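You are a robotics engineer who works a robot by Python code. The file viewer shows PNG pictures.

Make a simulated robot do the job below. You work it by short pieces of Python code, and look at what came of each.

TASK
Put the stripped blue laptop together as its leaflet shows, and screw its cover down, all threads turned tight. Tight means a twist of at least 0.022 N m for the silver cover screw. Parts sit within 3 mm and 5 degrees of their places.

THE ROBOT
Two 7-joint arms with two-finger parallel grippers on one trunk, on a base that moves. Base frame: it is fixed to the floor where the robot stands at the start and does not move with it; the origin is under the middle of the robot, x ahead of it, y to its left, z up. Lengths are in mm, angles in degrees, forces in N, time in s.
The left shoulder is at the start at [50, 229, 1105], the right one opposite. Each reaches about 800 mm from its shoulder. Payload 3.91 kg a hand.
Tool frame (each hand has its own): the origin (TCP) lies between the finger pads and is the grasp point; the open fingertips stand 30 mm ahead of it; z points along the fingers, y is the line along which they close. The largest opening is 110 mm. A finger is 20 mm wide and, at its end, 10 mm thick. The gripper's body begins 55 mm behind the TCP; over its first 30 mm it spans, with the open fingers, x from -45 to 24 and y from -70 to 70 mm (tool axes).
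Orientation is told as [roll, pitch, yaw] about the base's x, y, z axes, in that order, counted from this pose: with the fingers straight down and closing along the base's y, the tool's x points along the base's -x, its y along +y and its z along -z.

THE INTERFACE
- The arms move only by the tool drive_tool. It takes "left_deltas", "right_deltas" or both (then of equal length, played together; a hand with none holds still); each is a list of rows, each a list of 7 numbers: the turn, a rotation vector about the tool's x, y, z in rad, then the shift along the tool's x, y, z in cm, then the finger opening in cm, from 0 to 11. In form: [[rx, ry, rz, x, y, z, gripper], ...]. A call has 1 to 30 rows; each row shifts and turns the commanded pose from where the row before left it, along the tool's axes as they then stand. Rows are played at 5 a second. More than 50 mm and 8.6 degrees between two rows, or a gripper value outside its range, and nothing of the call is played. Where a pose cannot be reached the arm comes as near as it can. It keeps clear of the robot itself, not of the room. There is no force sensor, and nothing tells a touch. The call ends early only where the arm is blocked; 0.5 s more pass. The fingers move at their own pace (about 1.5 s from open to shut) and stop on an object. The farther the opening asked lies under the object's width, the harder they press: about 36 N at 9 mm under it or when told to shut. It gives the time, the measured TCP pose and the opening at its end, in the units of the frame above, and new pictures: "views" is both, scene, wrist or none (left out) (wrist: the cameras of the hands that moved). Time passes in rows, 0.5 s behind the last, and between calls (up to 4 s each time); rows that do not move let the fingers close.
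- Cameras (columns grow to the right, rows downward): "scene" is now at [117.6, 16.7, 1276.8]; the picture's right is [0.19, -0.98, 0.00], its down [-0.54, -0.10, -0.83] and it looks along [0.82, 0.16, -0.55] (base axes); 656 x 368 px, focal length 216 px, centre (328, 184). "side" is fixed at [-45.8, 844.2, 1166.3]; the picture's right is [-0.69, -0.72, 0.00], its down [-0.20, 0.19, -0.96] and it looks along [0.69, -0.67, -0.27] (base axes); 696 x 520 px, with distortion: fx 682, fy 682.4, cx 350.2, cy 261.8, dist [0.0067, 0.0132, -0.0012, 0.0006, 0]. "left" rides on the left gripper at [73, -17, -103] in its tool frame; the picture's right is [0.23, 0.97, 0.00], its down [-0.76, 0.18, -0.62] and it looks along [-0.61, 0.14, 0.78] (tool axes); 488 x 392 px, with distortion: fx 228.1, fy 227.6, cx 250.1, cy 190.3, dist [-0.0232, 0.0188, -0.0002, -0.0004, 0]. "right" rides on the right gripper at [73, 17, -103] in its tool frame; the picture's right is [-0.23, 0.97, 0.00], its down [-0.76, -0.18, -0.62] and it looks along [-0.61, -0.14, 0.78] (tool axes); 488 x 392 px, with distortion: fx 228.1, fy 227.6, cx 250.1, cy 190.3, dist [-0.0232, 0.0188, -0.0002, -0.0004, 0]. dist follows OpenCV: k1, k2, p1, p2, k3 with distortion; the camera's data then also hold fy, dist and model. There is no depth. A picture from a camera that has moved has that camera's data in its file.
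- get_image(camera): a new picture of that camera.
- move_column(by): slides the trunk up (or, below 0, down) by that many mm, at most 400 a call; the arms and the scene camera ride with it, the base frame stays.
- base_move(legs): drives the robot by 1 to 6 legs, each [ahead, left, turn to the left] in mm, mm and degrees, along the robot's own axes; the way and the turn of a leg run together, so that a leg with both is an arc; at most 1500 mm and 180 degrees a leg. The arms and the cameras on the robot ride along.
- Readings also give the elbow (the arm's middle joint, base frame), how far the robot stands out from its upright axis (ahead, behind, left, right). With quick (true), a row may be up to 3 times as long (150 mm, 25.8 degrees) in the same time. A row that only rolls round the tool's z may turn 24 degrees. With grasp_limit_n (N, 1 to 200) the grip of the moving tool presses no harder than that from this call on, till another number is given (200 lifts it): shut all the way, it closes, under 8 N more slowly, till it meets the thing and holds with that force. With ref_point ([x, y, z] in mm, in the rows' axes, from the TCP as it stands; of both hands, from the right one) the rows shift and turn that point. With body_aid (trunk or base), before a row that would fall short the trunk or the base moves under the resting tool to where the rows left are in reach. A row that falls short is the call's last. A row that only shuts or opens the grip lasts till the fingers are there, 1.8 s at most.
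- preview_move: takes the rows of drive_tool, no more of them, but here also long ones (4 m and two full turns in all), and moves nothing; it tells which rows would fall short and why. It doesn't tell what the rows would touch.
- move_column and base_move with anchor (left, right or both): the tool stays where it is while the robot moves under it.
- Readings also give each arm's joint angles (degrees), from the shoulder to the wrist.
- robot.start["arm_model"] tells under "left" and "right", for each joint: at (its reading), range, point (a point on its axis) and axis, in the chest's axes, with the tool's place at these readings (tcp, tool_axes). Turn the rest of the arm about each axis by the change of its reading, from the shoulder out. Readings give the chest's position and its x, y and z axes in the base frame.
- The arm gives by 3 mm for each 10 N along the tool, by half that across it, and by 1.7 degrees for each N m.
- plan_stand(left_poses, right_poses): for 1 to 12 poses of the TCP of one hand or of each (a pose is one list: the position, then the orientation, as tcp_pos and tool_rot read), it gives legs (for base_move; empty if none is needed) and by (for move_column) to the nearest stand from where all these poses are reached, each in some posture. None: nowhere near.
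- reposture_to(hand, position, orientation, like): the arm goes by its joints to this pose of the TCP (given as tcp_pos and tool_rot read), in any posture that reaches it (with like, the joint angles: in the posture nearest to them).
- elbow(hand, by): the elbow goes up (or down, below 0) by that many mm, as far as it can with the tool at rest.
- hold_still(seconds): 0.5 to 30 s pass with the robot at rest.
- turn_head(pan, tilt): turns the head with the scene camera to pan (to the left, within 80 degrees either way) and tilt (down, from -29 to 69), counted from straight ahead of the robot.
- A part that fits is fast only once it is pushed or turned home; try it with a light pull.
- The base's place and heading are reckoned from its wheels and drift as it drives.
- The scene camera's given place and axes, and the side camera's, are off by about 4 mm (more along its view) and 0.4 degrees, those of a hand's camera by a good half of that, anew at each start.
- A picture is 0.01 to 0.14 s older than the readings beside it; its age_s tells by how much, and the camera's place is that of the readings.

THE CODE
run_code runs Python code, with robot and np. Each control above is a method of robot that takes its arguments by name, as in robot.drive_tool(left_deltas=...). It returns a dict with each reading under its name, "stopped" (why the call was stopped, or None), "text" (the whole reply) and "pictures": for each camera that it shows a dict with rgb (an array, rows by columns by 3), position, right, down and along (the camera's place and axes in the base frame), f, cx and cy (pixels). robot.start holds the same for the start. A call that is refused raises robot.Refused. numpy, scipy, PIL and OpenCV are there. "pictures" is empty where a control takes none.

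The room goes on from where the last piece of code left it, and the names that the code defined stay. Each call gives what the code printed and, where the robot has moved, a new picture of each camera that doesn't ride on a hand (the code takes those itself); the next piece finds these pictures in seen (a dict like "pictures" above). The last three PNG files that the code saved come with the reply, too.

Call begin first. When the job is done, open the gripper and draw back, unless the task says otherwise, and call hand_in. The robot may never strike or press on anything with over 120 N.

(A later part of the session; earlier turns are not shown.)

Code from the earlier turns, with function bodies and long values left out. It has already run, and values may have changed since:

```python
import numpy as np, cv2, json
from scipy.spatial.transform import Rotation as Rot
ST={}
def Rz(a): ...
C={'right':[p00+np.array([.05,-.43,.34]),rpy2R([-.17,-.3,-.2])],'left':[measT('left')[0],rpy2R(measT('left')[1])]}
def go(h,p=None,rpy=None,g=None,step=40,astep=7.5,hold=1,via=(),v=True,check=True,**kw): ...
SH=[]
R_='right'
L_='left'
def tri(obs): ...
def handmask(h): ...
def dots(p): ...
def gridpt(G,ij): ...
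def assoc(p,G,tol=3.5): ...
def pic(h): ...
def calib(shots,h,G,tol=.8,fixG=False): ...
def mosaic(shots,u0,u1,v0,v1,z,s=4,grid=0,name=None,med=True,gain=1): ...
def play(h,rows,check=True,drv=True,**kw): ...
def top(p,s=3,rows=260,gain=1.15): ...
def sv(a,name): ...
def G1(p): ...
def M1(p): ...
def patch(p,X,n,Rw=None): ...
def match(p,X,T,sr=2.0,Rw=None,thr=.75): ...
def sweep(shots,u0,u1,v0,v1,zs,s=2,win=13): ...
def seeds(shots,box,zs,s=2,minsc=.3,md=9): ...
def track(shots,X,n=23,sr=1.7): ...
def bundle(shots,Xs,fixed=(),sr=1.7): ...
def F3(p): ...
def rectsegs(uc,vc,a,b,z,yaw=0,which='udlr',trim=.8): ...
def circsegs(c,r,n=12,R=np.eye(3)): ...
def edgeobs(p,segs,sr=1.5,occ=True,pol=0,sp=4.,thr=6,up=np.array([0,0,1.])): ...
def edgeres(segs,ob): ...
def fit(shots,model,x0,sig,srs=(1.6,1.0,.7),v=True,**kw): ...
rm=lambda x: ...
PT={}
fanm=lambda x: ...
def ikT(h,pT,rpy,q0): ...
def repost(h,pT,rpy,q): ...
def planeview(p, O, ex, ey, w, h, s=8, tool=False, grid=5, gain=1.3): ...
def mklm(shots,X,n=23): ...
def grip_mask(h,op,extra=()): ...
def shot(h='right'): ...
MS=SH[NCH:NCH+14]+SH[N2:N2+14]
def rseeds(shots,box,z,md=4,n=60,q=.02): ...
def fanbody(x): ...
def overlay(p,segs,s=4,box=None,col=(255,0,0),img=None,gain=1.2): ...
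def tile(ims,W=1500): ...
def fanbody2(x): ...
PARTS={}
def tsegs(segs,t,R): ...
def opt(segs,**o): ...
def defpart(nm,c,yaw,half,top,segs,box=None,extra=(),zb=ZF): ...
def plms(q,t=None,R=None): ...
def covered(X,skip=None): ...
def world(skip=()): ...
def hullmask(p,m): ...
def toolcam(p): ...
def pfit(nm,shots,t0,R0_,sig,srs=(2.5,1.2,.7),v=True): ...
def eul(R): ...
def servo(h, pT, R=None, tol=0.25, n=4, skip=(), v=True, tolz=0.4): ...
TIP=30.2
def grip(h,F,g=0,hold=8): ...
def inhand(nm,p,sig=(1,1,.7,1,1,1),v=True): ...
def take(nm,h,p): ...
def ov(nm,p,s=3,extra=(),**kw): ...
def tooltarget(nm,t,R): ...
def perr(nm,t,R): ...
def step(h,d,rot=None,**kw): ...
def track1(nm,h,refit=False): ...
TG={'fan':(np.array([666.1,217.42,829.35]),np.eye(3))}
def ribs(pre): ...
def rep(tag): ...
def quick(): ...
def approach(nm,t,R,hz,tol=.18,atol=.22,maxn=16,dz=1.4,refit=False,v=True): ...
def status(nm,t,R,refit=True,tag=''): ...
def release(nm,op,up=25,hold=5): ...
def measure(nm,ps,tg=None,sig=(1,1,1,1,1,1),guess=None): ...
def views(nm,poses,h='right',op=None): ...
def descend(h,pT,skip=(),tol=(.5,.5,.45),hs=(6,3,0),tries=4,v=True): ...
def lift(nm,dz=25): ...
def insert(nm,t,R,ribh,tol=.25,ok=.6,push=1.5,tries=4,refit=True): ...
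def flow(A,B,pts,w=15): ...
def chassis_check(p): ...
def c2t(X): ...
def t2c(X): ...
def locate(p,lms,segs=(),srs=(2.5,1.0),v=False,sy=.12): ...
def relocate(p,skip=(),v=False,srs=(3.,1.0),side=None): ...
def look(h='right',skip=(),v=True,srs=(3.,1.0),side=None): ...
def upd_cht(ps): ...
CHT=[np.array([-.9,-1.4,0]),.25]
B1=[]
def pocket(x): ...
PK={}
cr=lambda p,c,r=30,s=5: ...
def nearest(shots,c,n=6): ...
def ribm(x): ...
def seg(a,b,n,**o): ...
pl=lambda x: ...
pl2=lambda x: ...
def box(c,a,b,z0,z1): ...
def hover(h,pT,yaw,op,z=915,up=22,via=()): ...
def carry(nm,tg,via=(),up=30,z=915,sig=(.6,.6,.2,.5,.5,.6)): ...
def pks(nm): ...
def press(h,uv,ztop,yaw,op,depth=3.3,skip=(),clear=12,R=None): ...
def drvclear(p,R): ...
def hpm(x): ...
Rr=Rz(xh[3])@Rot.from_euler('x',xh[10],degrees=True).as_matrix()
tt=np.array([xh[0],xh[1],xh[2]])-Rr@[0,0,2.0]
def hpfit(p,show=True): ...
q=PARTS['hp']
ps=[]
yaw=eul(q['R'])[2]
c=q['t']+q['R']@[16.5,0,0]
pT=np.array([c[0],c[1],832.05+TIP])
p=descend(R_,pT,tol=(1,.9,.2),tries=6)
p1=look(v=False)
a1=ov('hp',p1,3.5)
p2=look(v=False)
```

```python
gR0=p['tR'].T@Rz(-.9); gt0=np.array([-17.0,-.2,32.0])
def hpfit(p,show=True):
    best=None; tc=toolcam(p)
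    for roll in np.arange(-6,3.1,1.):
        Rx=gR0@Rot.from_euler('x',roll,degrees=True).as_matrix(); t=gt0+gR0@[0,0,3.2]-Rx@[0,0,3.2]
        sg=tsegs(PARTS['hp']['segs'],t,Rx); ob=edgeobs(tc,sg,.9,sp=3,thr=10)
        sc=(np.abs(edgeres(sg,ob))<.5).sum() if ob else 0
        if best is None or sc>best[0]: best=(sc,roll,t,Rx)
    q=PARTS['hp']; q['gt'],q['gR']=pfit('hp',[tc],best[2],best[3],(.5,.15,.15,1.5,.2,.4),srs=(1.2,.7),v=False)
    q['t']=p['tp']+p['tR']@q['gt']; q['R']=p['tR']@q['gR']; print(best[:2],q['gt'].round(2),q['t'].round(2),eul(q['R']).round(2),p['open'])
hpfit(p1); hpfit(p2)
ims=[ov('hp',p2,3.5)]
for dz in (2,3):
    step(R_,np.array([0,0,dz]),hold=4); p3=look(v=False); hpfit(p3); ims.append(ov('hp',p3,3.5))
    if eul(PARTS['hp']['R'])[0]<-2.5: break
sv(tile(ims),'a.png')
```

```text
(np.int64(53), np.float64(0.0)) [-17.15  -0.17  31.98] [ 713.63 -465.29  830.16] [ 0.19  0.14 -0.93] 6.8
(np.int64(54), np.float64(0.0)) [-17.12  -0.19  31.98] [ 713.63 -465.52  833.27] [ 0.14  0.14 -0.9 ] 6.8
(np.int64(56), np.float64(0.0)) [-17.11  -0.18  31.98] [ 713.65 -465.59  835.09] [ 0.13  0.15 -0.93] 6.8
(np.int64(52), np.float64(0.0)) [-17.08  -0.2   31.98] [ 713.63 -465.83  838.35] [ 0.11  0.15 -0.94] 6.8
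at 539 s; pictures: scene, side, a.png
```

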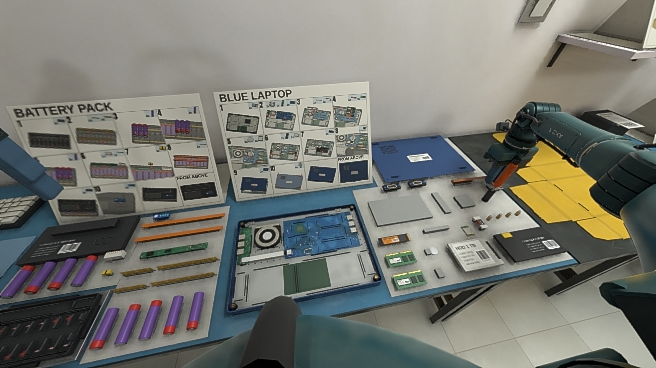

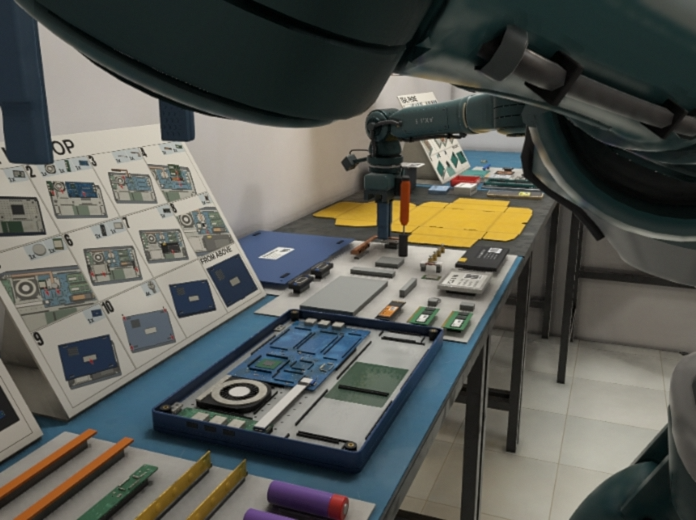

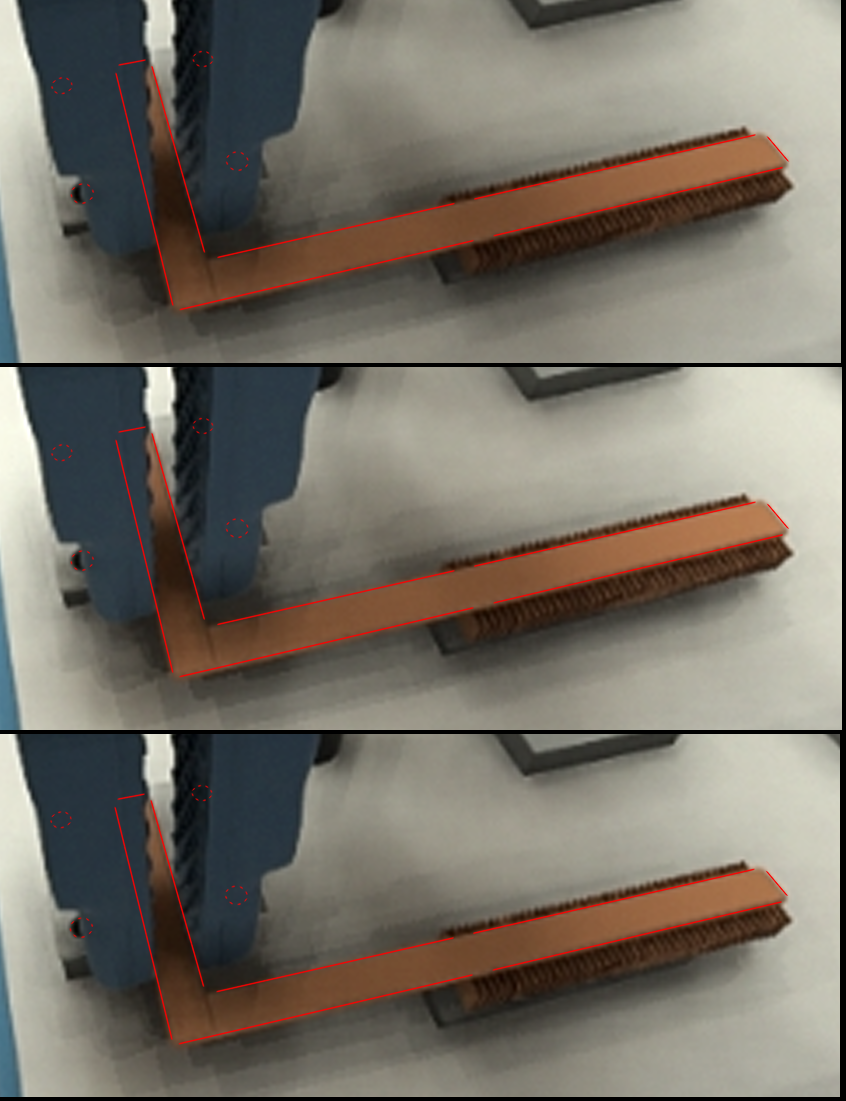

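```python
TG['hp']=(np.array([PK['cpu'][0],PK['cpu'][1],832.6]),Rz(-.17))
c0=C[R_][0]
go(R_,[745,-330,895],step=15,via=[([c0[0],c0[1],890],None,5),([744,-464,892],None,8)],hold=1)
p=look(v=False); hpfit(p)
pT,Rt=tooltarget('hp',*TG['hp']); pT=c2t(pT); Rt=Rz(CHT[1])@Rt
go(R_,pT+[0,0,22],Rt,step=10,via=[([710,-150,900],None,20),([pT[0],pT[1],900],Rt,20)],hold=2)
p=look(); hpfit(p); pr=p
go(L_,[620,300,975],[0,-35,-70],via=[([600,380,1060],[0,-10,-30])],hold=3)
pl=look(L_); sv(tile([ov('hp',pr,3.5,pks('cpu')),ov('hp',pl,5,pks('cpu')),top(pl,2)]),'a.png')
```

```text
r cmd [ 745. -330.  895.] [ -0.    0.  179.1] err [ 1.9  1.4 -1.1] [-0.3   0.1  -0.03] open 6.8 J [ 73  59 -78  68 -97  85   9] t 542.9
(np.int64(57), np.float64(0.0)) [-17.19  -0.17  31.97] [ 729.72 -328.37  861.6 ] [ 0.24  0.16 -1.11] 6.8
r cmd [688.3 134.  886.6] [   0.5    0.1 -179.7] err [ 1.8  0.  -4. ] [-0.15  0.2  -0.12] open 6.8 J [  74   13  -84   85 -106   91   71] t 548.7
  loc ch [691.51 134.09 883.41] -prior [ 0.95 -1.5  -0.79] [-0.06  0.12 -0.16] sd [0.06 0.07 0.05] n (42, 204) med 0.50
(np.int64(58), np.float64(0.0)) [-17.29  -0.19  31.96] [674.14 133.98 851.49] [-0.21  0.25 -0.51] 6.8
l cmd [620. 300. 975.] [ -0. -35. -70.] err [-0.   1.7 -0.1] [ 0.12 -0.04  0.13] open 110.1 J [ 81  69 -87 128  92 -54 -14] t 551.9
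  loc ch [621.87 301.82 974.49] -prior [ 0.18 -0.94 -0.45] [ 0.04  0.09 -0.03] sd [0.17 0.11 0.16] n (33, 225) med 0.47
at 552 s; pictures: scene, side, a.png
```

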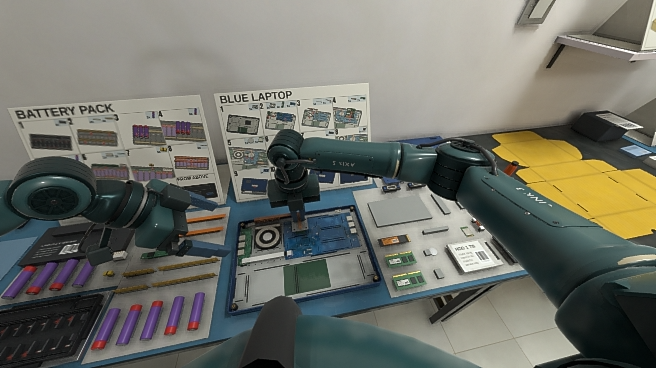

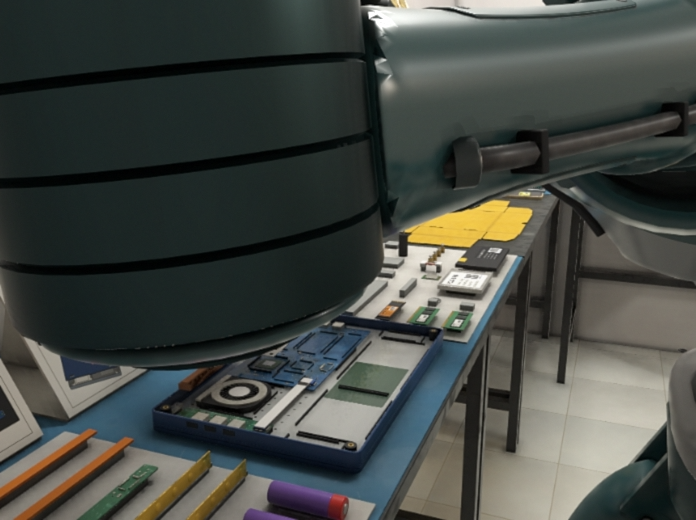

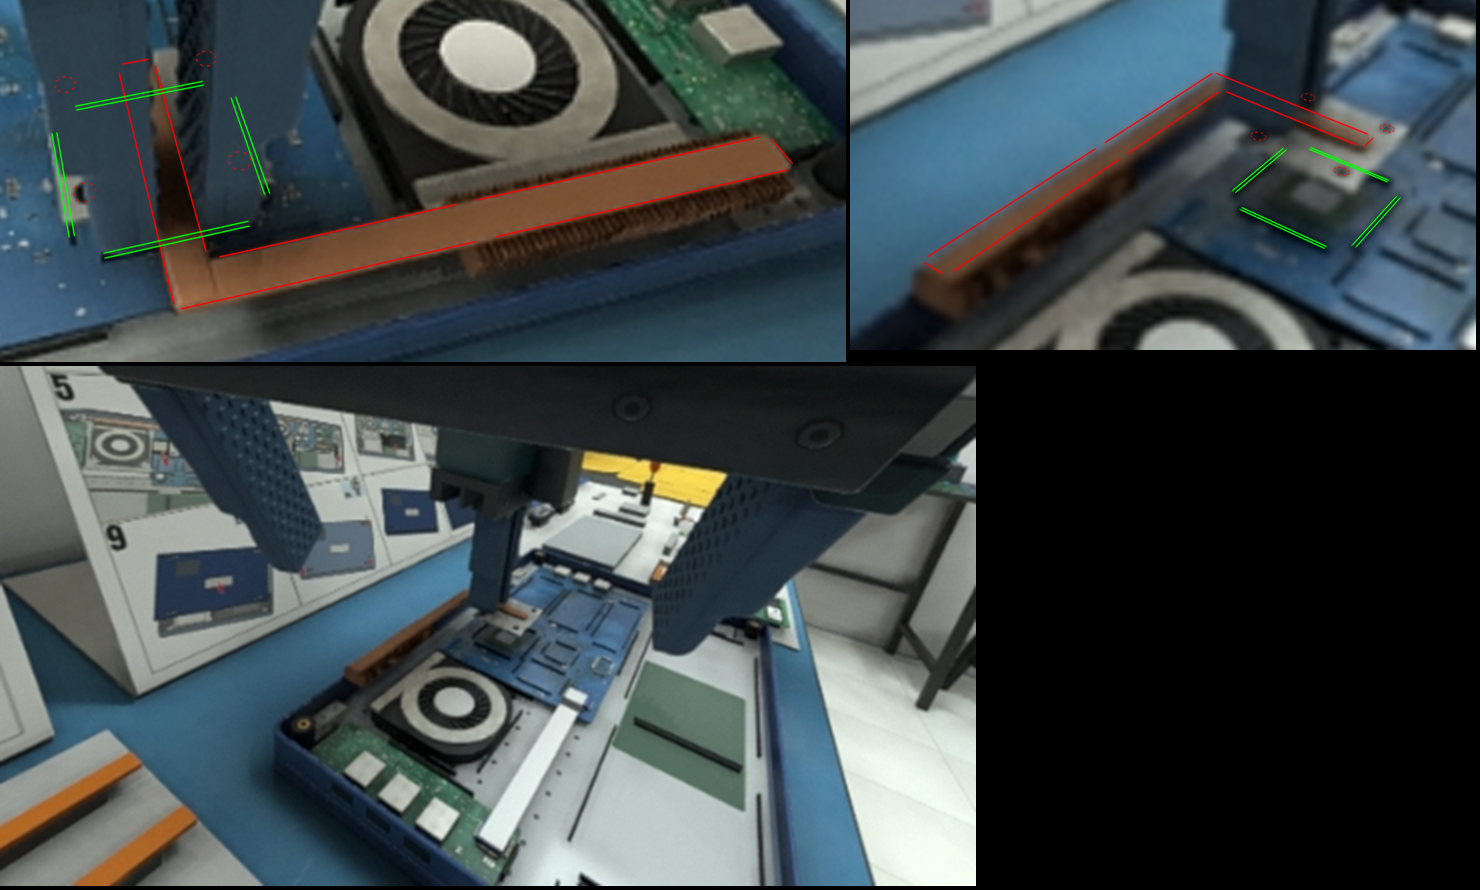

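```python
def fit2(nm,pr,pl,sig,srs=(1.5,1.0,.7)):
    q=PARTS[nm]; t=pr['tp']+pr['tR']@q['gt']; R=pr['tR']@q['gR']
    q['t'],q['R']=pfit(nm,[pr,pl],t,R,sig,srs=srs); q['gt']=pr['tR'].T@(q['t']-pr['tp']); q['gR']=pr['tR'].T@q['R']; print('  gt',q['gt'].round(2),q['t'].round(2),eul(q['R']).round(2))
pr=look(); hpfit(pr)
q=PARTS['hp']; sg0=q['segs']; q['segs']=[s for i,s in enumerate(sg0) if not(8<=i<16 or 0<=i<8)]
pl['mask']=pl['mask'].copy(); pl.pop('m1',None)
fit2('hp',pr,pl,(.7,.3,.7,1,.5,.5))
sv(tile([ov('hp',pr,3.5,pks('cpu')),ov('hp',pl,6,pks('cpu'))]),'a.png')
```

```text
loc ch [691.59 134.1  883.03] -prior [ 1.02 -1.49 -0.99] [-0.06  0.1  -0.16] sd [0.06 0.06 0.05] n (44, 204) med 0.52
(np.int64(57), np.float64(0.0)) [-17.3   -0.19  31.96] [674.18 133.99 851.12] [-0.23  0.29 -0.53] 6.8
  pfit hp d [-0.3   0.77  0.33 -0.41  1.45  0.23] sd [0.07 0.26 0.13 0.1  0.19 0.07] n 0 98 med 0.65
  gt [-17.6   -0.96  31.63] [673.89 134.76 851.44] [-0.64  1.74 -0.31]
at 552 s; pictures: a.png
```

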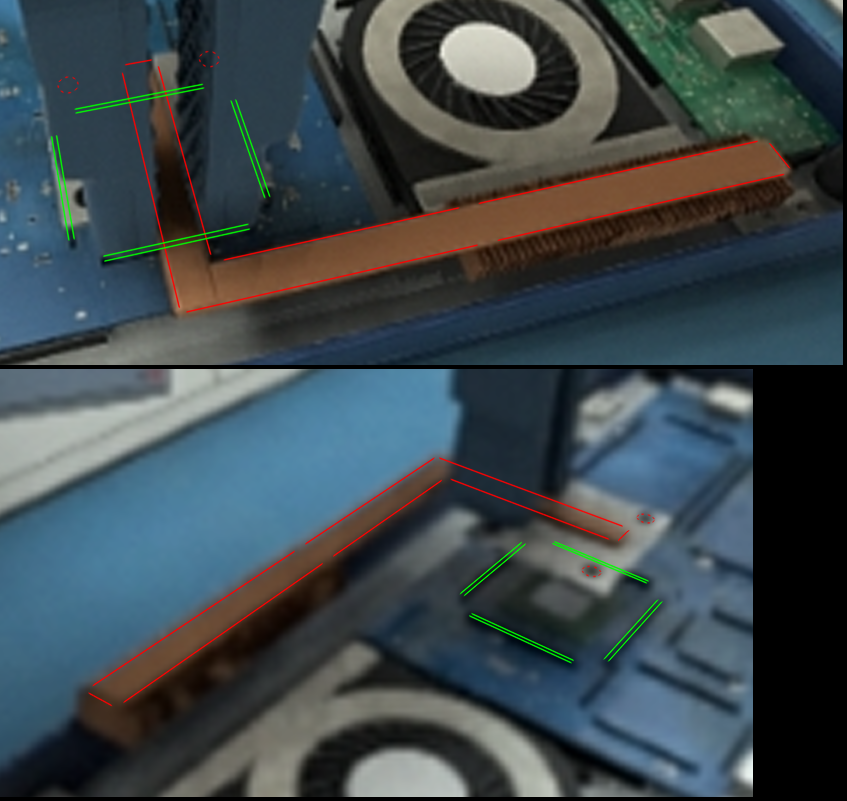

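```python
hpfit(pr); fit2('hp',pr,pl,(.7,.03,.7,1,1,.5))
a0=ov('hp',pl,6,pks('cpu'))
p=insert('hp',*TG['hp'],2.0,tries=1,refit=False,push=1.0,ok=1.2)
pl=look(L_)
sv(tile([a0,ov('hp',SH[-2],3.5,pks('cpu')),ov('hp',pl,6,pks('cpu'))]),'a.png')
```

```text
(np.int64(56), np.float64(0.0)) [-17.31  -0.09  31.96] [674.17 133.89 851.12] [-0.16  0.3  -0.57] 6.8
  pfit hp d [-0.2   0.01 -0.02 -0.41  0.95  0.31] sd [0.06 0.03 0.07 0.1  0.14 0.07] n 0 99 med 0.67
  gt [-17.51  -0.1   31.99] [673.97 133.91 851.1 ] [-0.57  1.26 -0.26]
  try 0 above 2.30 e [ 0.02 -0.24] a [ 0.29 -0.13  0.06] n (35, 170) sd [0.05 0.06 0.05]
   above 1.32 e [0.41 0.09] a [ 0.24 -0.47  0.09] act-cmd [ 2.36  1.26 -2.34] gt [-17.51  -0.1   31.99] op 6.8
   above 1.21 e [0.41 0.08] a [ 0.25 -0.48  0.06] act-cmd [ 2.37  1.28 -1.11] gt [-17.51  -0.1   31.99] op 6.8
  blocked high
  loc ch [622.67 301.95 973.43] -prior [ 0.88 -0.89 -1.33] [ 0.04  0.35 -0.07] sd [0.17 0.12 0.17] n (29, 214) med 0.49
at 558 s; pictures: scene, side, a.png
```

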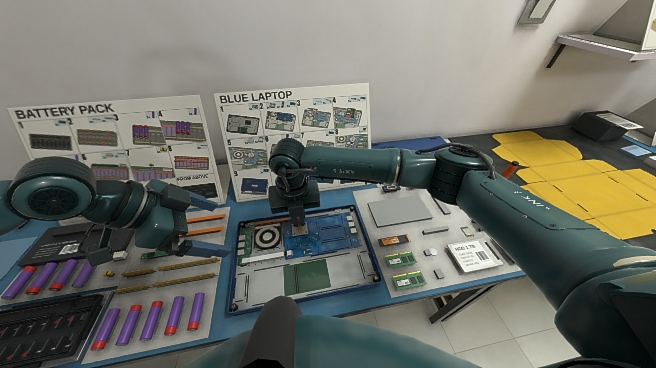

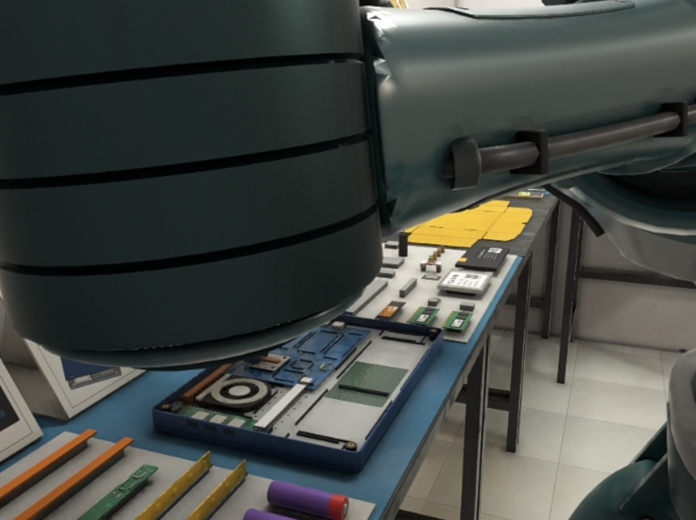

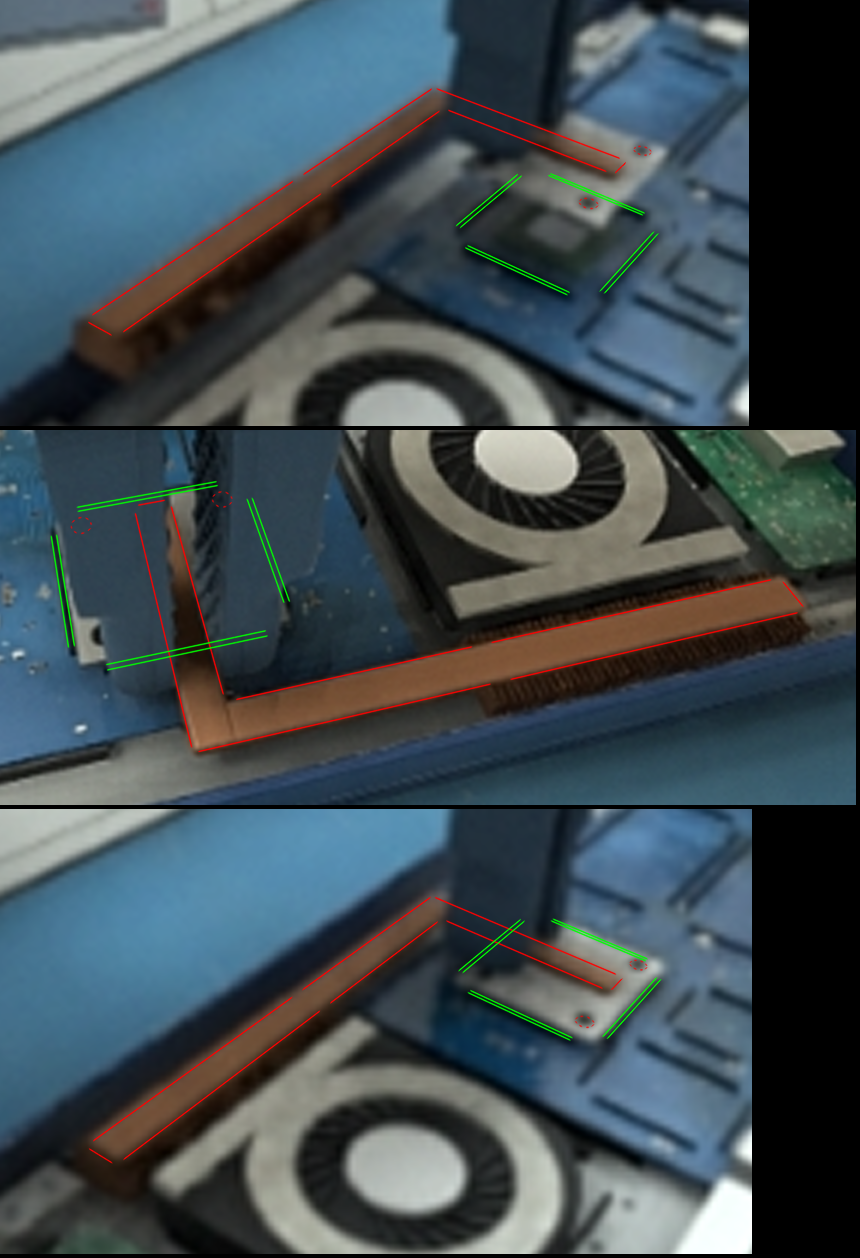

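```python
p,e,a=status('hp',*TG['hp'],refit=False)
print(np.array([s['tp']-s['cp'] for s in SH[-12:] if s['h']==R_]).round(2).T)
# height of the processor package, from the earlier views
x=fit(B1,rm,(672.3,135.4,12,12,833,0),[1,1,1,1,2,.3],v='cpu substrate',occ=False); x=fit(B1,rm,(672.3,135.4,6,6,833.3,0),[1,1,1,1,2,.3],v='cpu die',occ=False)
```

```text
above 1.24 e [0.4  0.08] a [ 0.27 -0.36  0.06] act-cmd [ 2.32  1.29 -5.04] gt [-17.51  -0.1   31.99] op 6.8
[[ 3.28  3.27  2.17  2.53  2.57  2.59  2.56  2.36  2.37  2.32]
 [ 0.06  0.06  0.94  1.11  1.27  1.44  1.62  1.26  1.28  1.29]
 [-3.57 -3.58 -3.78 -2.74 -2.65 -2.44 -2.61 -2.34 -1.11 -5.04]]
cpu substrate [672.41 135.53  12.15  12.08 832.84  -0.  ] sd [0.04 0.03 0.04 0.03 0.08 0.17] n 146 med 0.12
cpu die [672.41 135.5    6.05   6.02 834.18  -0.05] sd [0.05 0.04 0.05 0.04 0.08 0.27] n 82 med 0.07
at 558 s; pictures: none, as the robot has not moved
```

```python
step(R_,np.array([0,0,-2.7]),hold=2); status('hp',*TG['hp'],refit=False)
PARTS['hp']['segs']=sg0
release('hp',14)
TG['hp']=(np.array([PK['cpu'][0],PK['cpu'][1],833.9]),Rz(-.17))
go(L_,[580,470,1150],[0,0,0],via=[([600,380,1060],[0,-10,-30])])
press(R_,(672.3,135.5),838.3,-180,0,skip=('hp',),depth=3)
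ps=views('hp',[([690,170,895],[0,0,-180]),([680,150,895],[0,0,-90]),([700,170,895],[0,0,-10])],op=100)
measure('hp',ps,TG['hp'],guess=TG['hp']); upd_cht(ps)
sv(tile([ov('hp',p,3,pks('cpu')) for p in ps]),'a.png')
```

```text
above 1.15 e [0.39 0.12] a [ 0.27 -0.2   0.09] act-cmd [ 2.23  1.25 -2.39] gt [-17.51  -0.1   31.99] op 6.8
l cmd [ 580.  470. 1150.] [ 0. -0. -0.] err [-0.5  0.4 -0. ] [-0.1   0.1  -0.03] open 110.1 J [ 105   73  -74  116  109 -115   48] t 564.1
  press: tips at z 838.48 (top 838.30) xy [0.07 0.24] force ~11 N (59, 244)
  pfit hp d [-0.05 -0.    0.06 -0.17 -0.08  0.09] sd [0.03 0.04 0.08 0.08 0.15 0.03] n 0 304 med 0.43
  hp off by [-0.05 -0.    0.06] deg [-0.17 -0.08  0.09] at [672.3  135.48 833.96]
  chassis now at [-1.38 -1.42  0.  ] yaw 0.11
at 575 s; pictures: scene, side, a.png
```

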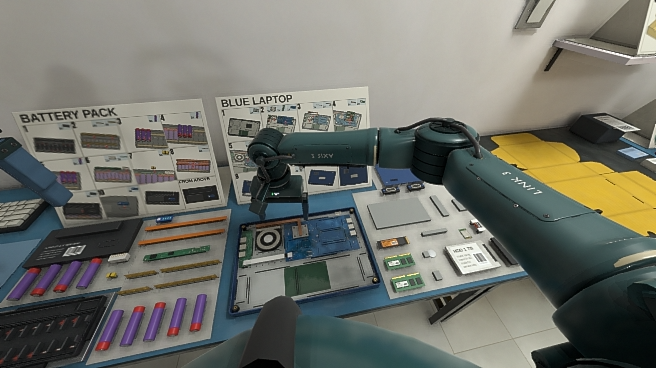

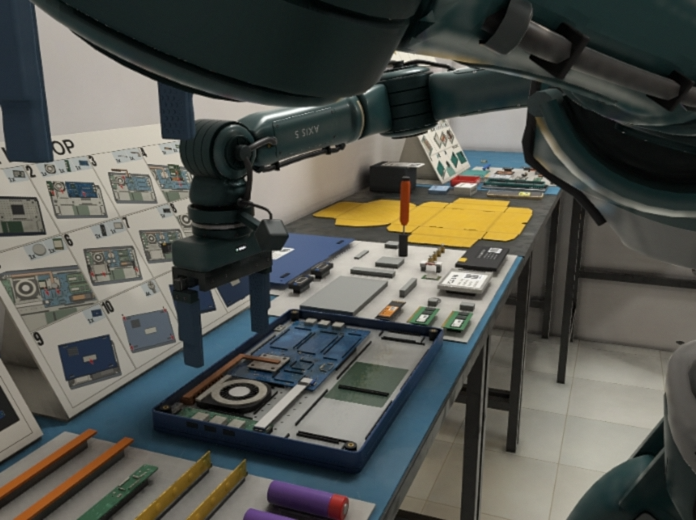

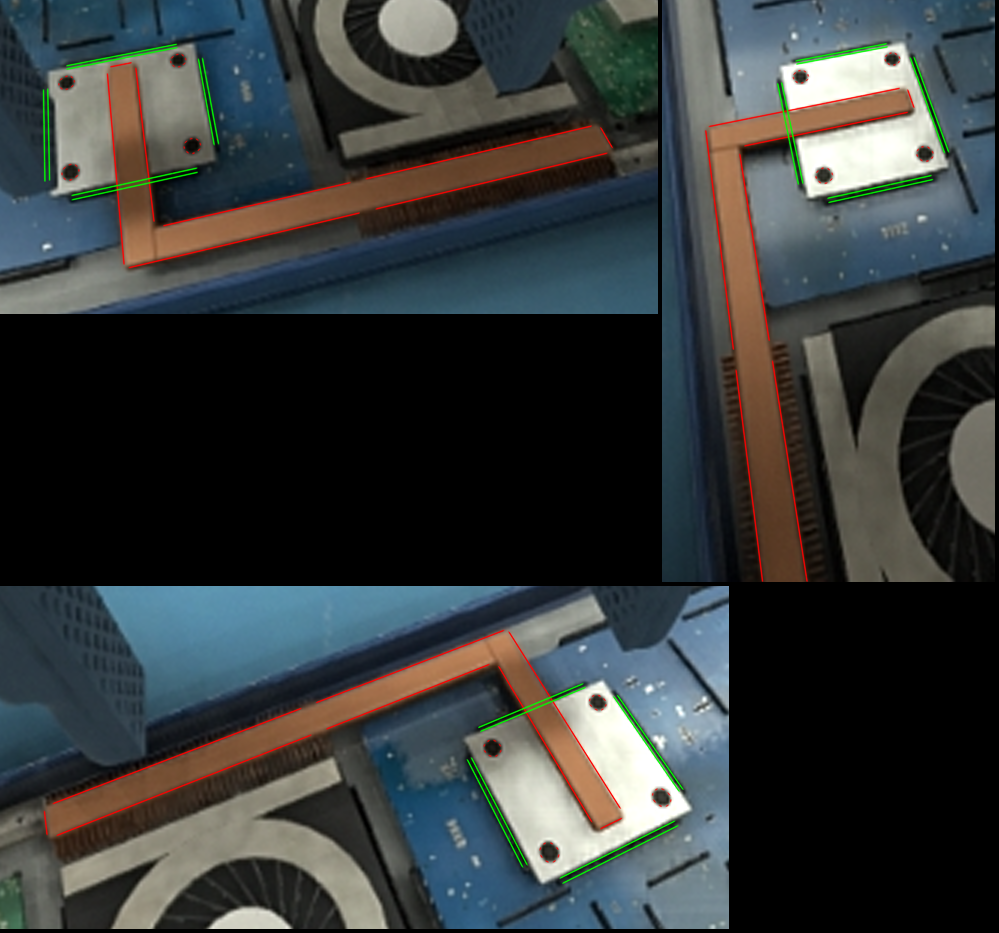

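```python
V4=[]
go(R_,[620,0,915],[0,0,-90],g=100,v=False)
for pp,rp in [([570,-90,885],[0,0,-180]),([520,-95,885],[0,0,-180]),([500,-130,890],[0,0,-170]),([540,-130,885],[0,0,-90]),([540,-190,880],[0,0,-90]),([570,-170,880],[0,10,-20]),([560,-90,885],[0,10,0]),([620,-90,885],[0,10,0]),([540,-175,880],[0,0,-170]),([570,-270,880],[0,0,-170])]:
    try: go(R_,pp,rp,v=False,hold=2); V4.append(look(v=True))
    except RuntimeError as e: print(pp,rp,str(e)[:200])
sg=[3,3,2,2,.1,2]
for nm in('r1','r2','ssd'): PT[nm]=fit(V4,rm,(*PARTS[nm]['t'][:2],*PARTS[nm]['half'],PT[nm][4],0),sg,v=nm)
sv(tile([mosaic(V4,478,612,-140,-48,832.85,8,10,gain=1.2),mosaic(V4,490,575,-195,-145,831.85,9,5,gain=1.2)]),'a.png')
```

```text
loc mat [571.76 -89.74 883.92] -prior [ 1.03 -0.32  0.3 ] [-0.04 -0.03 -0.08] sd [0.06 0.06 0.12] n (37, 46) med 0.21
  loc mat [522.38 -94.19 883.38] -prior [ 1.19  0.04 -0.3 ] [-0.07 -0.03  0.  ] sd [0.07 0.06 0.09] n (29, 55) med 0.30
  loc mat [ 501.01 -129.66  888.33] -prior [ 0.46 -0.19 -1.13] [-0.02  0.01  0.03] sd [0.07 0.07 0.07] n (43, 37) med 0.34
  loc mat [ 541.67 -129.68  883.6 ] -prior [1.05 0.7  0.1 ] [ 0.06 -0.01  0.22] sd [0.08 0.08 0.09] n (31, 57) med 0.37
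  loc mat [ 541.61 -188.96  877.7 ] -prior [ 0.39  0.61 -1.28] [ 0.06 -0.    0.22] sd [0.09 0.07 0.09] n (17, 32) med 0.34
  loc mat [ 571.92 -168.97  878.5 ] -prior [ 0.7   0.95 -0.48] [ 0.04 -0.05  0.11] sd [0.05 0.04 0.05] n (43, 61) med 0.22
  loc mat [561.89 -89.28 884.41] -prior [ 0.28  0.32 -0.11] [-0.09  0.05  0.09] sd [0.06 0.03 0.08] n (65, 92) med 0.47
  loc mat [619.44 -89.15 883.62] -prior [-0.63  0.42 -0.66] [-0.08  0.06  0.14] sd [0.08 0.04 0.13] n (30, 51) med 0.30
  loc mat [ 541.34 -174.17  879.61] -prior [ 1.15  0.09 -0.45] [-0.08  0.08 -0.02] sd [0.05 0.07 0.04] n (34, 49) med 0.24
  loc mat [ 569.76 -271.11  879.46] -prior [-0.51 -0.44 -0.48] [-0.03  0.05  0.11] sd [0.05 0.04 0.07] n (57, 37) med 0.46
r1 [546.8  -90.43  14.9   34.   832.99  -0.07] sd [0.02 0.02 0.02 0.03 0.06 0.05] n 284 med 0.06
r2 [498.15 -88.9   14.85  34.03 832.86   0.03] sd [0.03 0.03 0.03 0.03 0.06 0.07] n 183 med 0.04
ssd [596.43 -94.6   11.    39.81 832.73   0.03] sd [0.02 0.03 0.03 0.04 0.07 0.05] n 195 med 0.04
at 597 s; pictures: scene, side, a.png
```

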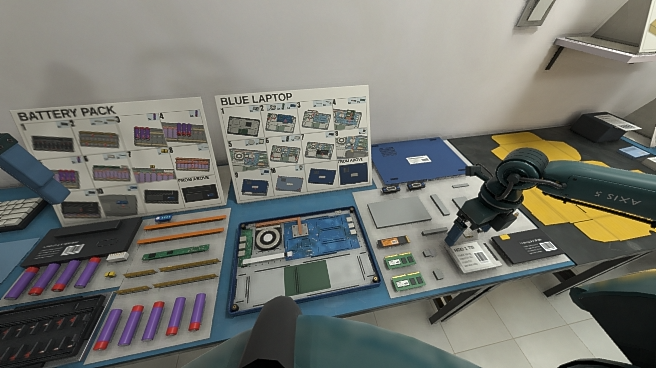

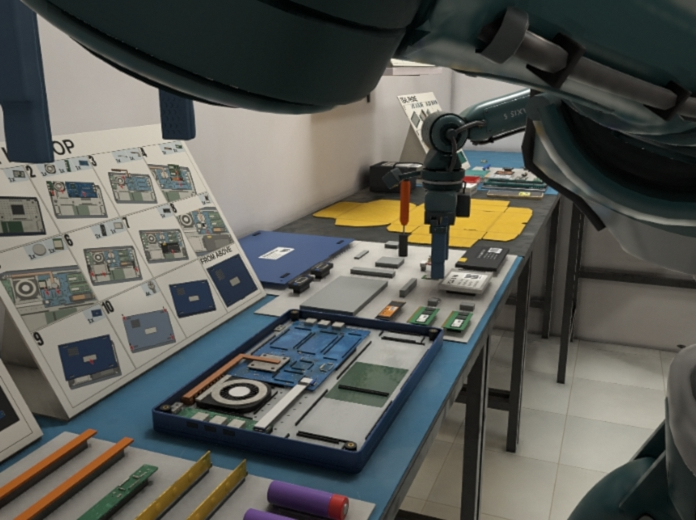

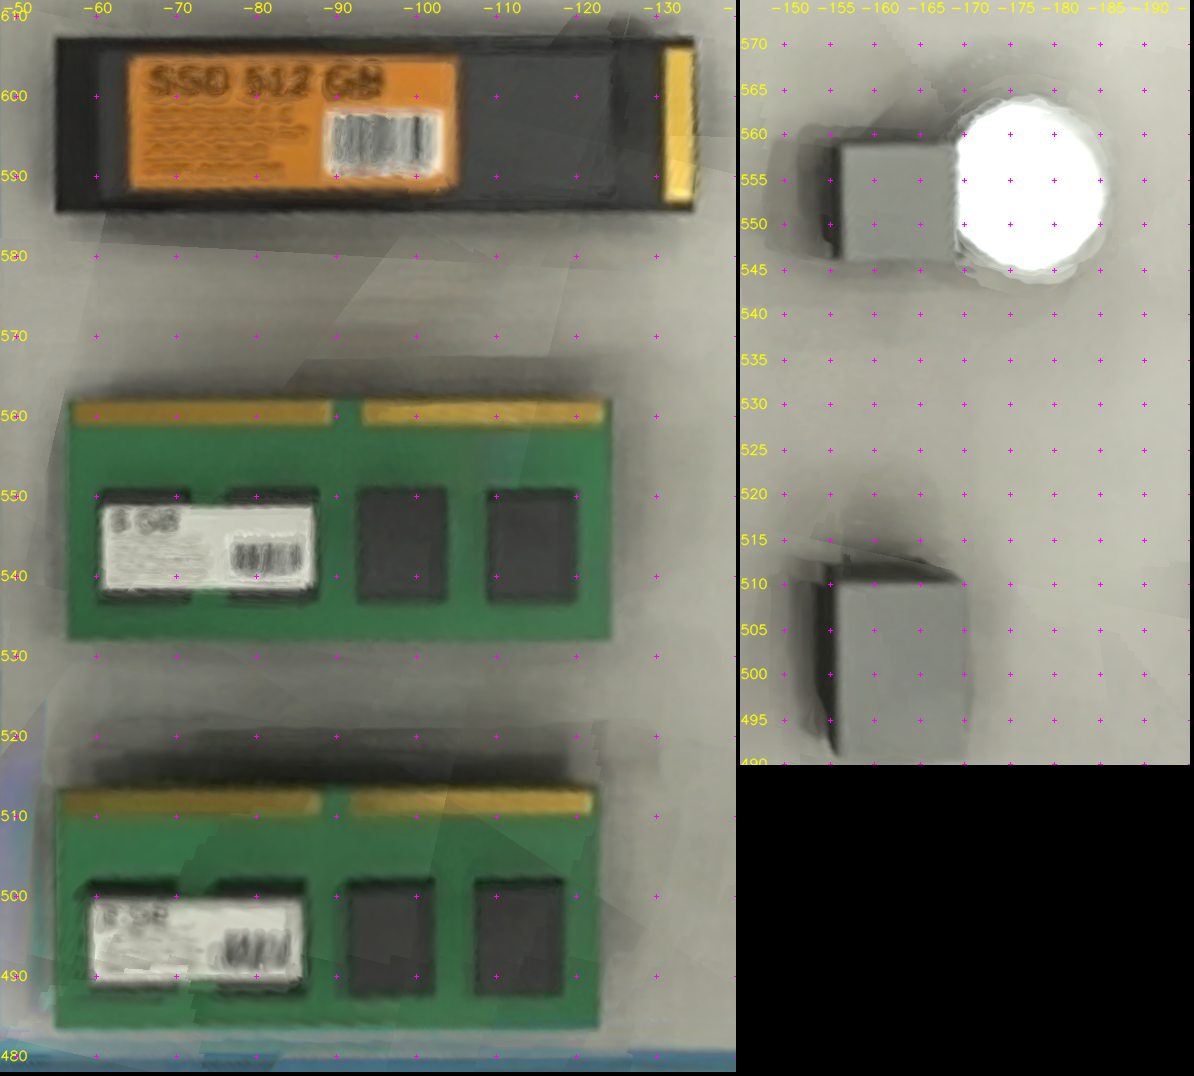

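```python
_MS=MS; MS=V4+_MS
for nm in('r1','r2','ssd'):
    x=PT[nm]; sgs=rectsegs(*x)
    if nm!='ssd':
        for dv in(-7.7,-23.7):
            y=fit(V4,rm,(x[0]-2.8,x[1]+dv,7,5.5,834,0),[1,1,1,1,1,.01],v='chip'); sgs+=rectsegs(*y)
    defpart(nm,x[:2],x[5],x[2:4],2.8,sgs)
def hover(h,pT,yaw,op,z=915,up=18,via=()):
    c=C[h][0]; go(h,np.array(pT)+[0,0,up],[0,0,yaw],g=op,via=[([c[0],c[1],max(z,c[2])],None)]+list(via)+[([pT[0],pT[1],max(z,pT[2]+up)],[0,0,yaw])],step=20,hold=3,grasp_limit_n=20)
def pickflat(nm,yaw,op,tipz,F,off=(0,0),tol=(.9,.9,.3),z=900,up=15):
    q=PARTS[nm]; c=q['t']+q['R']@[off[0],off[1],0]; pT=np.array([c[0],c[1],tipz+TIP])
    hover(R_,pT,yaw+eul(q['R'])[2],op,z=z)
    p=descend(R_,pT,tol=tol,tries=7)
    if abs(p['tp'][2]-pT[2])>tol[2]+.1: raise RuntimeError('height not reached')
    take(nm,R_,p); grip(R_,F)
    if ST['right_opening']<op-12: raise RuntimeError('missed')
    return lift(nm,up)
p=pickflat('r2',-180,74,831.4,12)
```

```text
chip [543.96 -98.41   7.15   5.61 834.38  -0.  ] sd [0.06 0.04 0.06 0.05 0.13 0.01] n 53 med 0.04
chip [ 543.93 -114.42    7.14    5.62  834.37    0.  ] sd [0.05 0.04 0.06 0.05 0.13 0.01] n 58 med 0.04
r1 14 12
chip [495.39 -96.89   7.14   5.57 834.43   0.  ] sd [0.09 0.05 0.09 0.05 0.14 0.01] n 34 med 0.03
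chip [ 495.39 -112.89    7.14    5.6   834.42    0.  ] sd [0.09 0.04 0.09 0.05 0.13 0.01] n 42 med 0.04
r2 10 12
ssd 11 4
r cmd [498.2 -88.9 879.6] [   0.    0. -180.] err [ 0.6  1.  -4. ] [-0.2   0.3   0.14] open 73.4 J [  60   67  -85  141 -114   86   74] t 599.7
  descend e [ 0.39 -0.21  0.02] n (24, 52) [   0.12   -0.17 -179.79]
  expected [ 0.48  0.15 29.73]
  grip: opening 67.4
  pfit r2 d [-0.22  0.34 -0.12  0.25  0.28  0.14] sd [0.21 0.05 0.34 0.6  0.44 0.39] n 6 42 med 0.22
  in hand [ 0.26 -0.19 29.86] world [498.12 -88.61 831.7 ] [0.25 0.22 0.1 ]
  pfit r2 d [-0.08  0.   -0.02  0.15  2.07  0.02] sd [0.15 0.05 0.24 0.6  0.66 0.34] n 6 32 med 0.40
  in hand [ 0.18 -0.19 29.88] world [498.14 -88.52 845.96] [0.37 2.31 0.1 ]
  opening 67.4
at 605 s; pictures: scene, side, a.png
```

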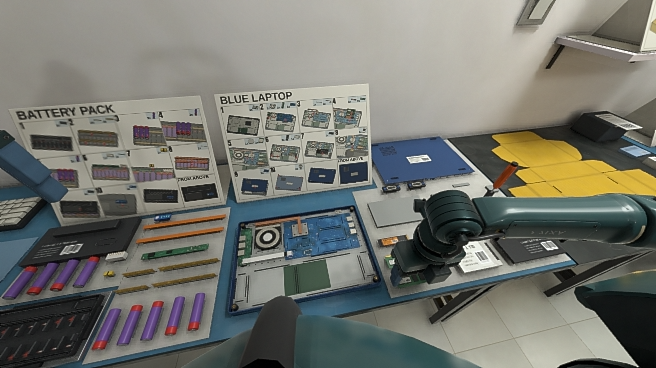

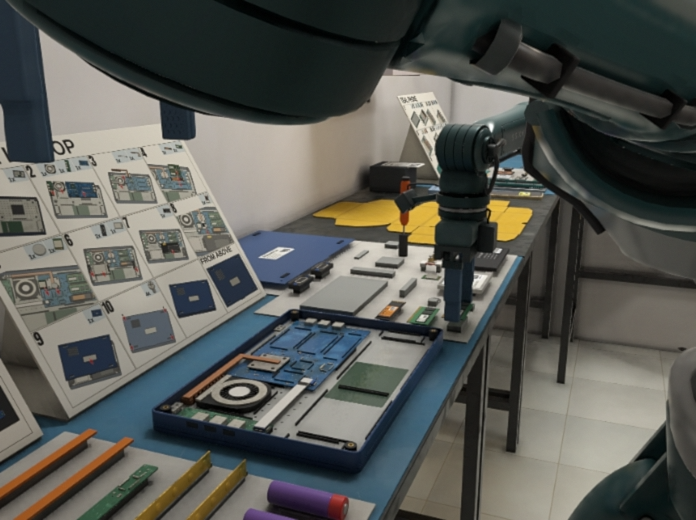

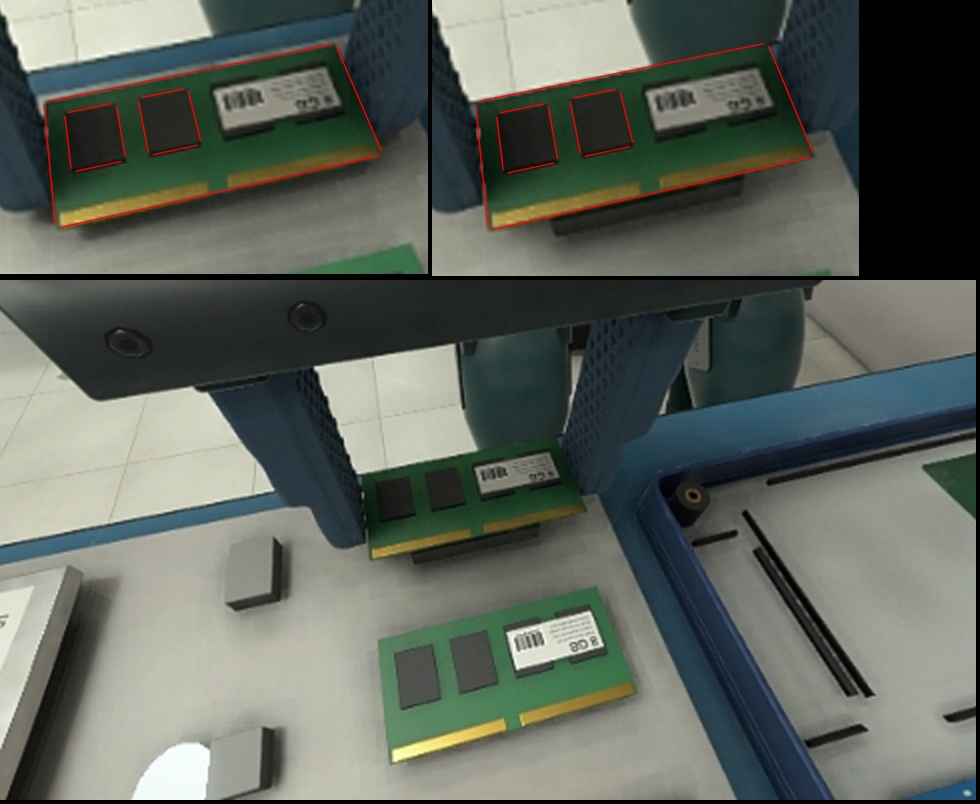

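```python
q=PARTS['r2']; q['gt']=np.array([.4,-.19,29.76]); q['gR']=SH[-2]['tR'].T@Rz(.05)
def lift(nm,dz=25):
    h=PARTS[nm]['held']; p1=look(h,v=False); inhand(nm,p1,(.6,1,.08,.1,.1,.7)); a1=ov(nm,p1)
    go(h,C[h][0]+[0,0,dz],step=8,v=False,hold=2); p2=look(h,v=False); inhand(nm,p2,(.3,.3,.05,.1,.1,.3)); print('  opening',p2['open'])
    sv(tile([a1,ov(nm,p2),top(p2,2)]),'a.png'); return p2
def lowdrop(nm,tg,hz,tol=.22,maxn=30):
    # hover with the part hz above its seat (fingertips about on the ribs), within tol sideways
    h=PARTS[nm]['held']; t,R=tg; hist=[]
    approach(nm,t,R,hz+1.4,tol=.35,v=False,maxn=8)
    for k in range(maxn):
        p=track1(nm,h); e,a=perr(nm,t,R); ab=-e[2]; hist.append((round(ab,2),*e[:2].round(2).tolist()))
        if ab<hz+.35 and (np.abs(e[:2])<tol).all() and abs(a[2])<.35: print('  ready',hist[-4:],a.round(2),p['n'],p['sd'].round(2)); return p
        d=-max(ab-hz,1.15) if ab>hz+.8 else 1.3
        if hz+.35<=ab<=hz+.8 and (np.abs(e[:2])<tol).all(): d=-1.1
        rot=np.where(np.abs(a)>[.4,.4,.2],a*.7,0)
        step(h,np.r_[e[:2]*.6,d],rot,hold=2)
    print('  NOT ready',hist); return None
def ptg(k,z=832.6): return (np.array([PK[k][0],PK[k][1],z]),Rz(-.17))
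TG['r2']=ptg('ramA'); TG['r1']=ptg('ramB'); TG['ssd']=ptg('ssd')
carry('r2',TG['r2'],z=900,up=18,sig=(.3,.3,.05,.1,.1,.3))
p=lowdrop('r2',TG['r2'],1.85); a1=ov('r2',SH[-1],4,pks('ramA'))
if p is not None:
    release('r2',72,up=18); p=look(skip=('r2',)); measure('r2',[p],TG['r2'],guess=TG['r2'],sig=(1,1,1,2,2,1)); sv(tile([a1,ov('r2',p,4,pks('ramA'))]),'a.png')
```

```text
r cmd [680.5  54.  880.4] [   0.1   -0.1 -180. ] err [-1.6  1.4 -3.7] [-0.09  0.18  0.14] open 67.4 J [  71   27  -84   96 -107   90   68] t 607.8
  loc ch [680.92  56.37 876.45] -prior [ 0.08  0.21 -1.72] [-0.01  0.13 -0.11] sd [0.08 0.06 0.1 ] n (30, 223) med 0.56
  pfit r2 d [-0.08 -0.03  0.    0.    0.01  0.06] sd [0.05 0.04 0.05 0.1  0.1  0.14] n 6 34 med 0.33
  in hand [ 0.32 -0.16 29.76] world [681.05  56.43 846.69] [-0.06  0.25 -0.14]
  NOT converged
  ready [(np.float64(2.37), 0.13, -0.46), (np.float64(2.42), 0.23, -0.54), (np.float64(4.01), 0.04, 1.24), (np.float64(2.02), -0.15, 0.19)] [ 0.   -0.08  0.01] (20, 200) [0.08 0.07 0.11]
  loc ch [682.08  56.13 883.5 ] -prior [-1.51  0.16 -0.52] [-0.    0.14 -0.14] sd [0.08 0.06 0.11] n (40, 241) med 0.53
  pfit r2 d [-0.02 -0.04 -0.06 -0.15  0.62  0.15] sd [0.13 0.04 0.25 0.41 0.48 0.23] n 10 60 med 0.33
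  r2 off by [-0.02 -0.04 -0.06] deg [-0.15  0.62  0.15] at [682.1   55.42 832.54]
at 626 s; pictures: scene, side, a.png
```

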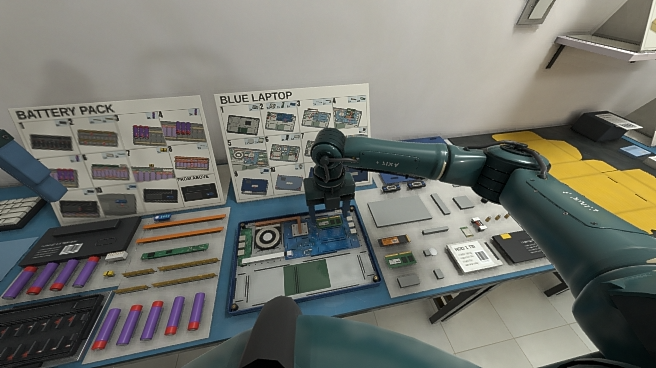

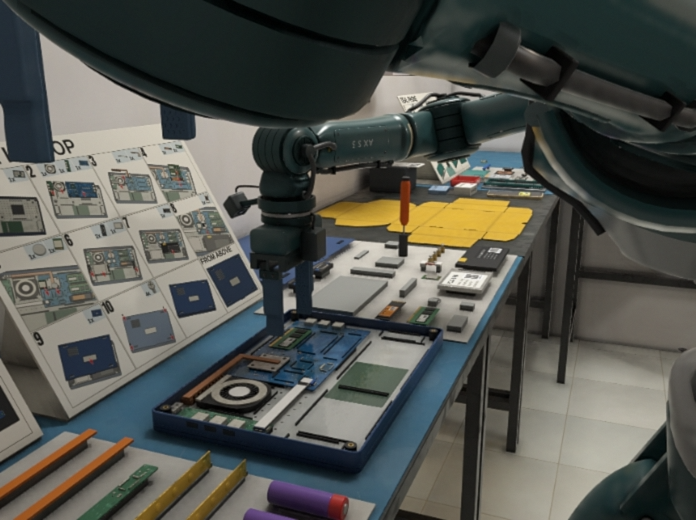

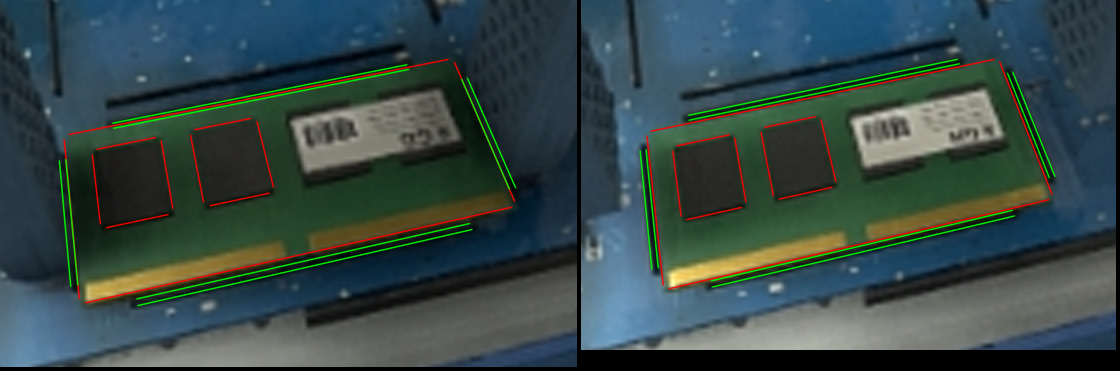

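```python
def finish(nm,pk,top,yaw=-180,op=20,uv=None,depth=3,vw=None):
    tg=TG[nm]; uv=tg[0][:2] if uv is None else uv
    press(R_,uv,top,yaw,op,depth=depth,skip=(nm,))
    c=tg[0]; ps=views(nm,vw or [([c[0]-15,c[1],885],[0,0,-180]),([c[0],c[1]-15,885],[0,0,-90])],op=90)
    measure(nm,ps,tg,guess=tg); return [ov(nm,p,3,pk) for p in ps]
ims=finish('r2',pks('ramA'),835.2,uv=(680,55.5))
p=pickflat('r1',-180,74,831.4,12)
carry('r1',TG['r1'],z=900,up=18,sig=(.3,.3,.05,.1,.1,.3))
p=lowdrop('r1',TG['r1'],1.95)
if p is not None:
    release('r1',72,up=18); p=look(skip=('r1',)); measure('r1',[p],TG['r1'],guess=TG['r1'],sig=(1,1,1,2,2,1)); ims.append(ov('r1',p,4,pks('ramB')))
sv(tile(ims),'b.png')
```

```text
press: tips at z 834.74 (top 835.20) xy [-0.34 -0.32] force ~8 N (31, 249)
  pfit r2 d [-0.2  -0.09 -0.05  0.1   0.63 -0.04] sd [0.03 0.03 0.08 0.16 0.39 0.08] n 20 126 med 0.39
  r2 off by [-0.2  -0.08 -0.05] deg [ 0.1   0.63 -0.04] at [681.91  55.37 832.55]
r cmd [546.8 -90.4 879.6] [ -0.    0.  179.9] err [-0.4 -0.5 -1.1] [-0.1   0.    0.04] open 74.5 J [  67   64  -87  132 -109   84   69] t 641.4
  descend e [-0.51 -0.15  0.66] n (25, 40) [   0.08   -0.06 -179.96]
  descend e [ 0.46  0.67 -0.37] n (25, 42) [   0.07   -0.06 -179.99]
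  descend e [-0.29  0.87  0.13] n (24, 45) [   0.07   -0.07 -179.99]
  expected [-0.25 -0.91 29.62]
  grip: opening 67.2
  pfit r1 d [ 0.12 -0.74 -0.    0.01 -0.01 -0.05] sd [0.06 0.04 0.08 0.1  0.1  0.14] n 9 42 med 0.25
  in hand [-0.13 -0.16 29.63] world [546.83 -91.23 831.7 ] [ 0.03 -0.08 -0.06]
  pfit r1 d [ 0.   -0.   -0.    0.01 -0.02 -0.  ] sd [0.05 0.04 0.05 0.1  0.1  0.13] n 9 42 med 0.24
  in hand [-0.13 -0.16 29.63] world [546.83 -91.11 847.06] [-0.02 -0.05 -0.1 ]
  opening 67.2
r cmd [644.   54.2 880.2] [   0.1   -0.1 -179.9] err [ 1.   1.  -4.4] [-0.02  0.   -0.1 ] open 67.2 J [  71   29  -86  104 -107   89   74] t 651.9
  loc ch [645.92  56.29 875.98] -prior [ 0.05  0.11 -1.59] [-0.02  0.13 -0.11] sd [0.04 0.03 0.07] n (41, 369) med 0.43
  pfit r1 d [ 0.02  0.01 -0.    0.01 -0.02  0.06] sd [0.05 0.04 0.05 0.1  0.1  0.14] n 9 34 med 0.33
  in hand [-0.1  -0.17 29.63] world [645.69  56.41 846.35] [-0.02  0.11 -0.28]
  ready [(np.float64(2.47), 0.12, 0.16), (np.float64(2.43), 0.1, 0.13), (np.float64(2.31), 0.05, 0.11), (np.float64(2.28), 0.05, 0.11)] [-0.02  0.   -0.23] (36, 350) [0.04 0.03 0.07]
  loc ch [644.65  56.02 877.76] -prior [-0.31 -0.49 -1.76] [-0.04  0.08 -0.18] sd [0.04 0.03 0.07] n (46, 374) med 0.48
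  pfit r1 d [ 0.28 -0.14  0.29 -0.49 -0.01  0.22] sd [0.13 0.04 0.23 0.42 0.43 0.24] n 13 55 med 0.31
  r1 off by [ 0.28 -0.14  0.29] deg [-0.49 -0.    0.22] at [645.37  55.53 832.89]
at 663 s; pictures: scene, side, a.png, b.png
```

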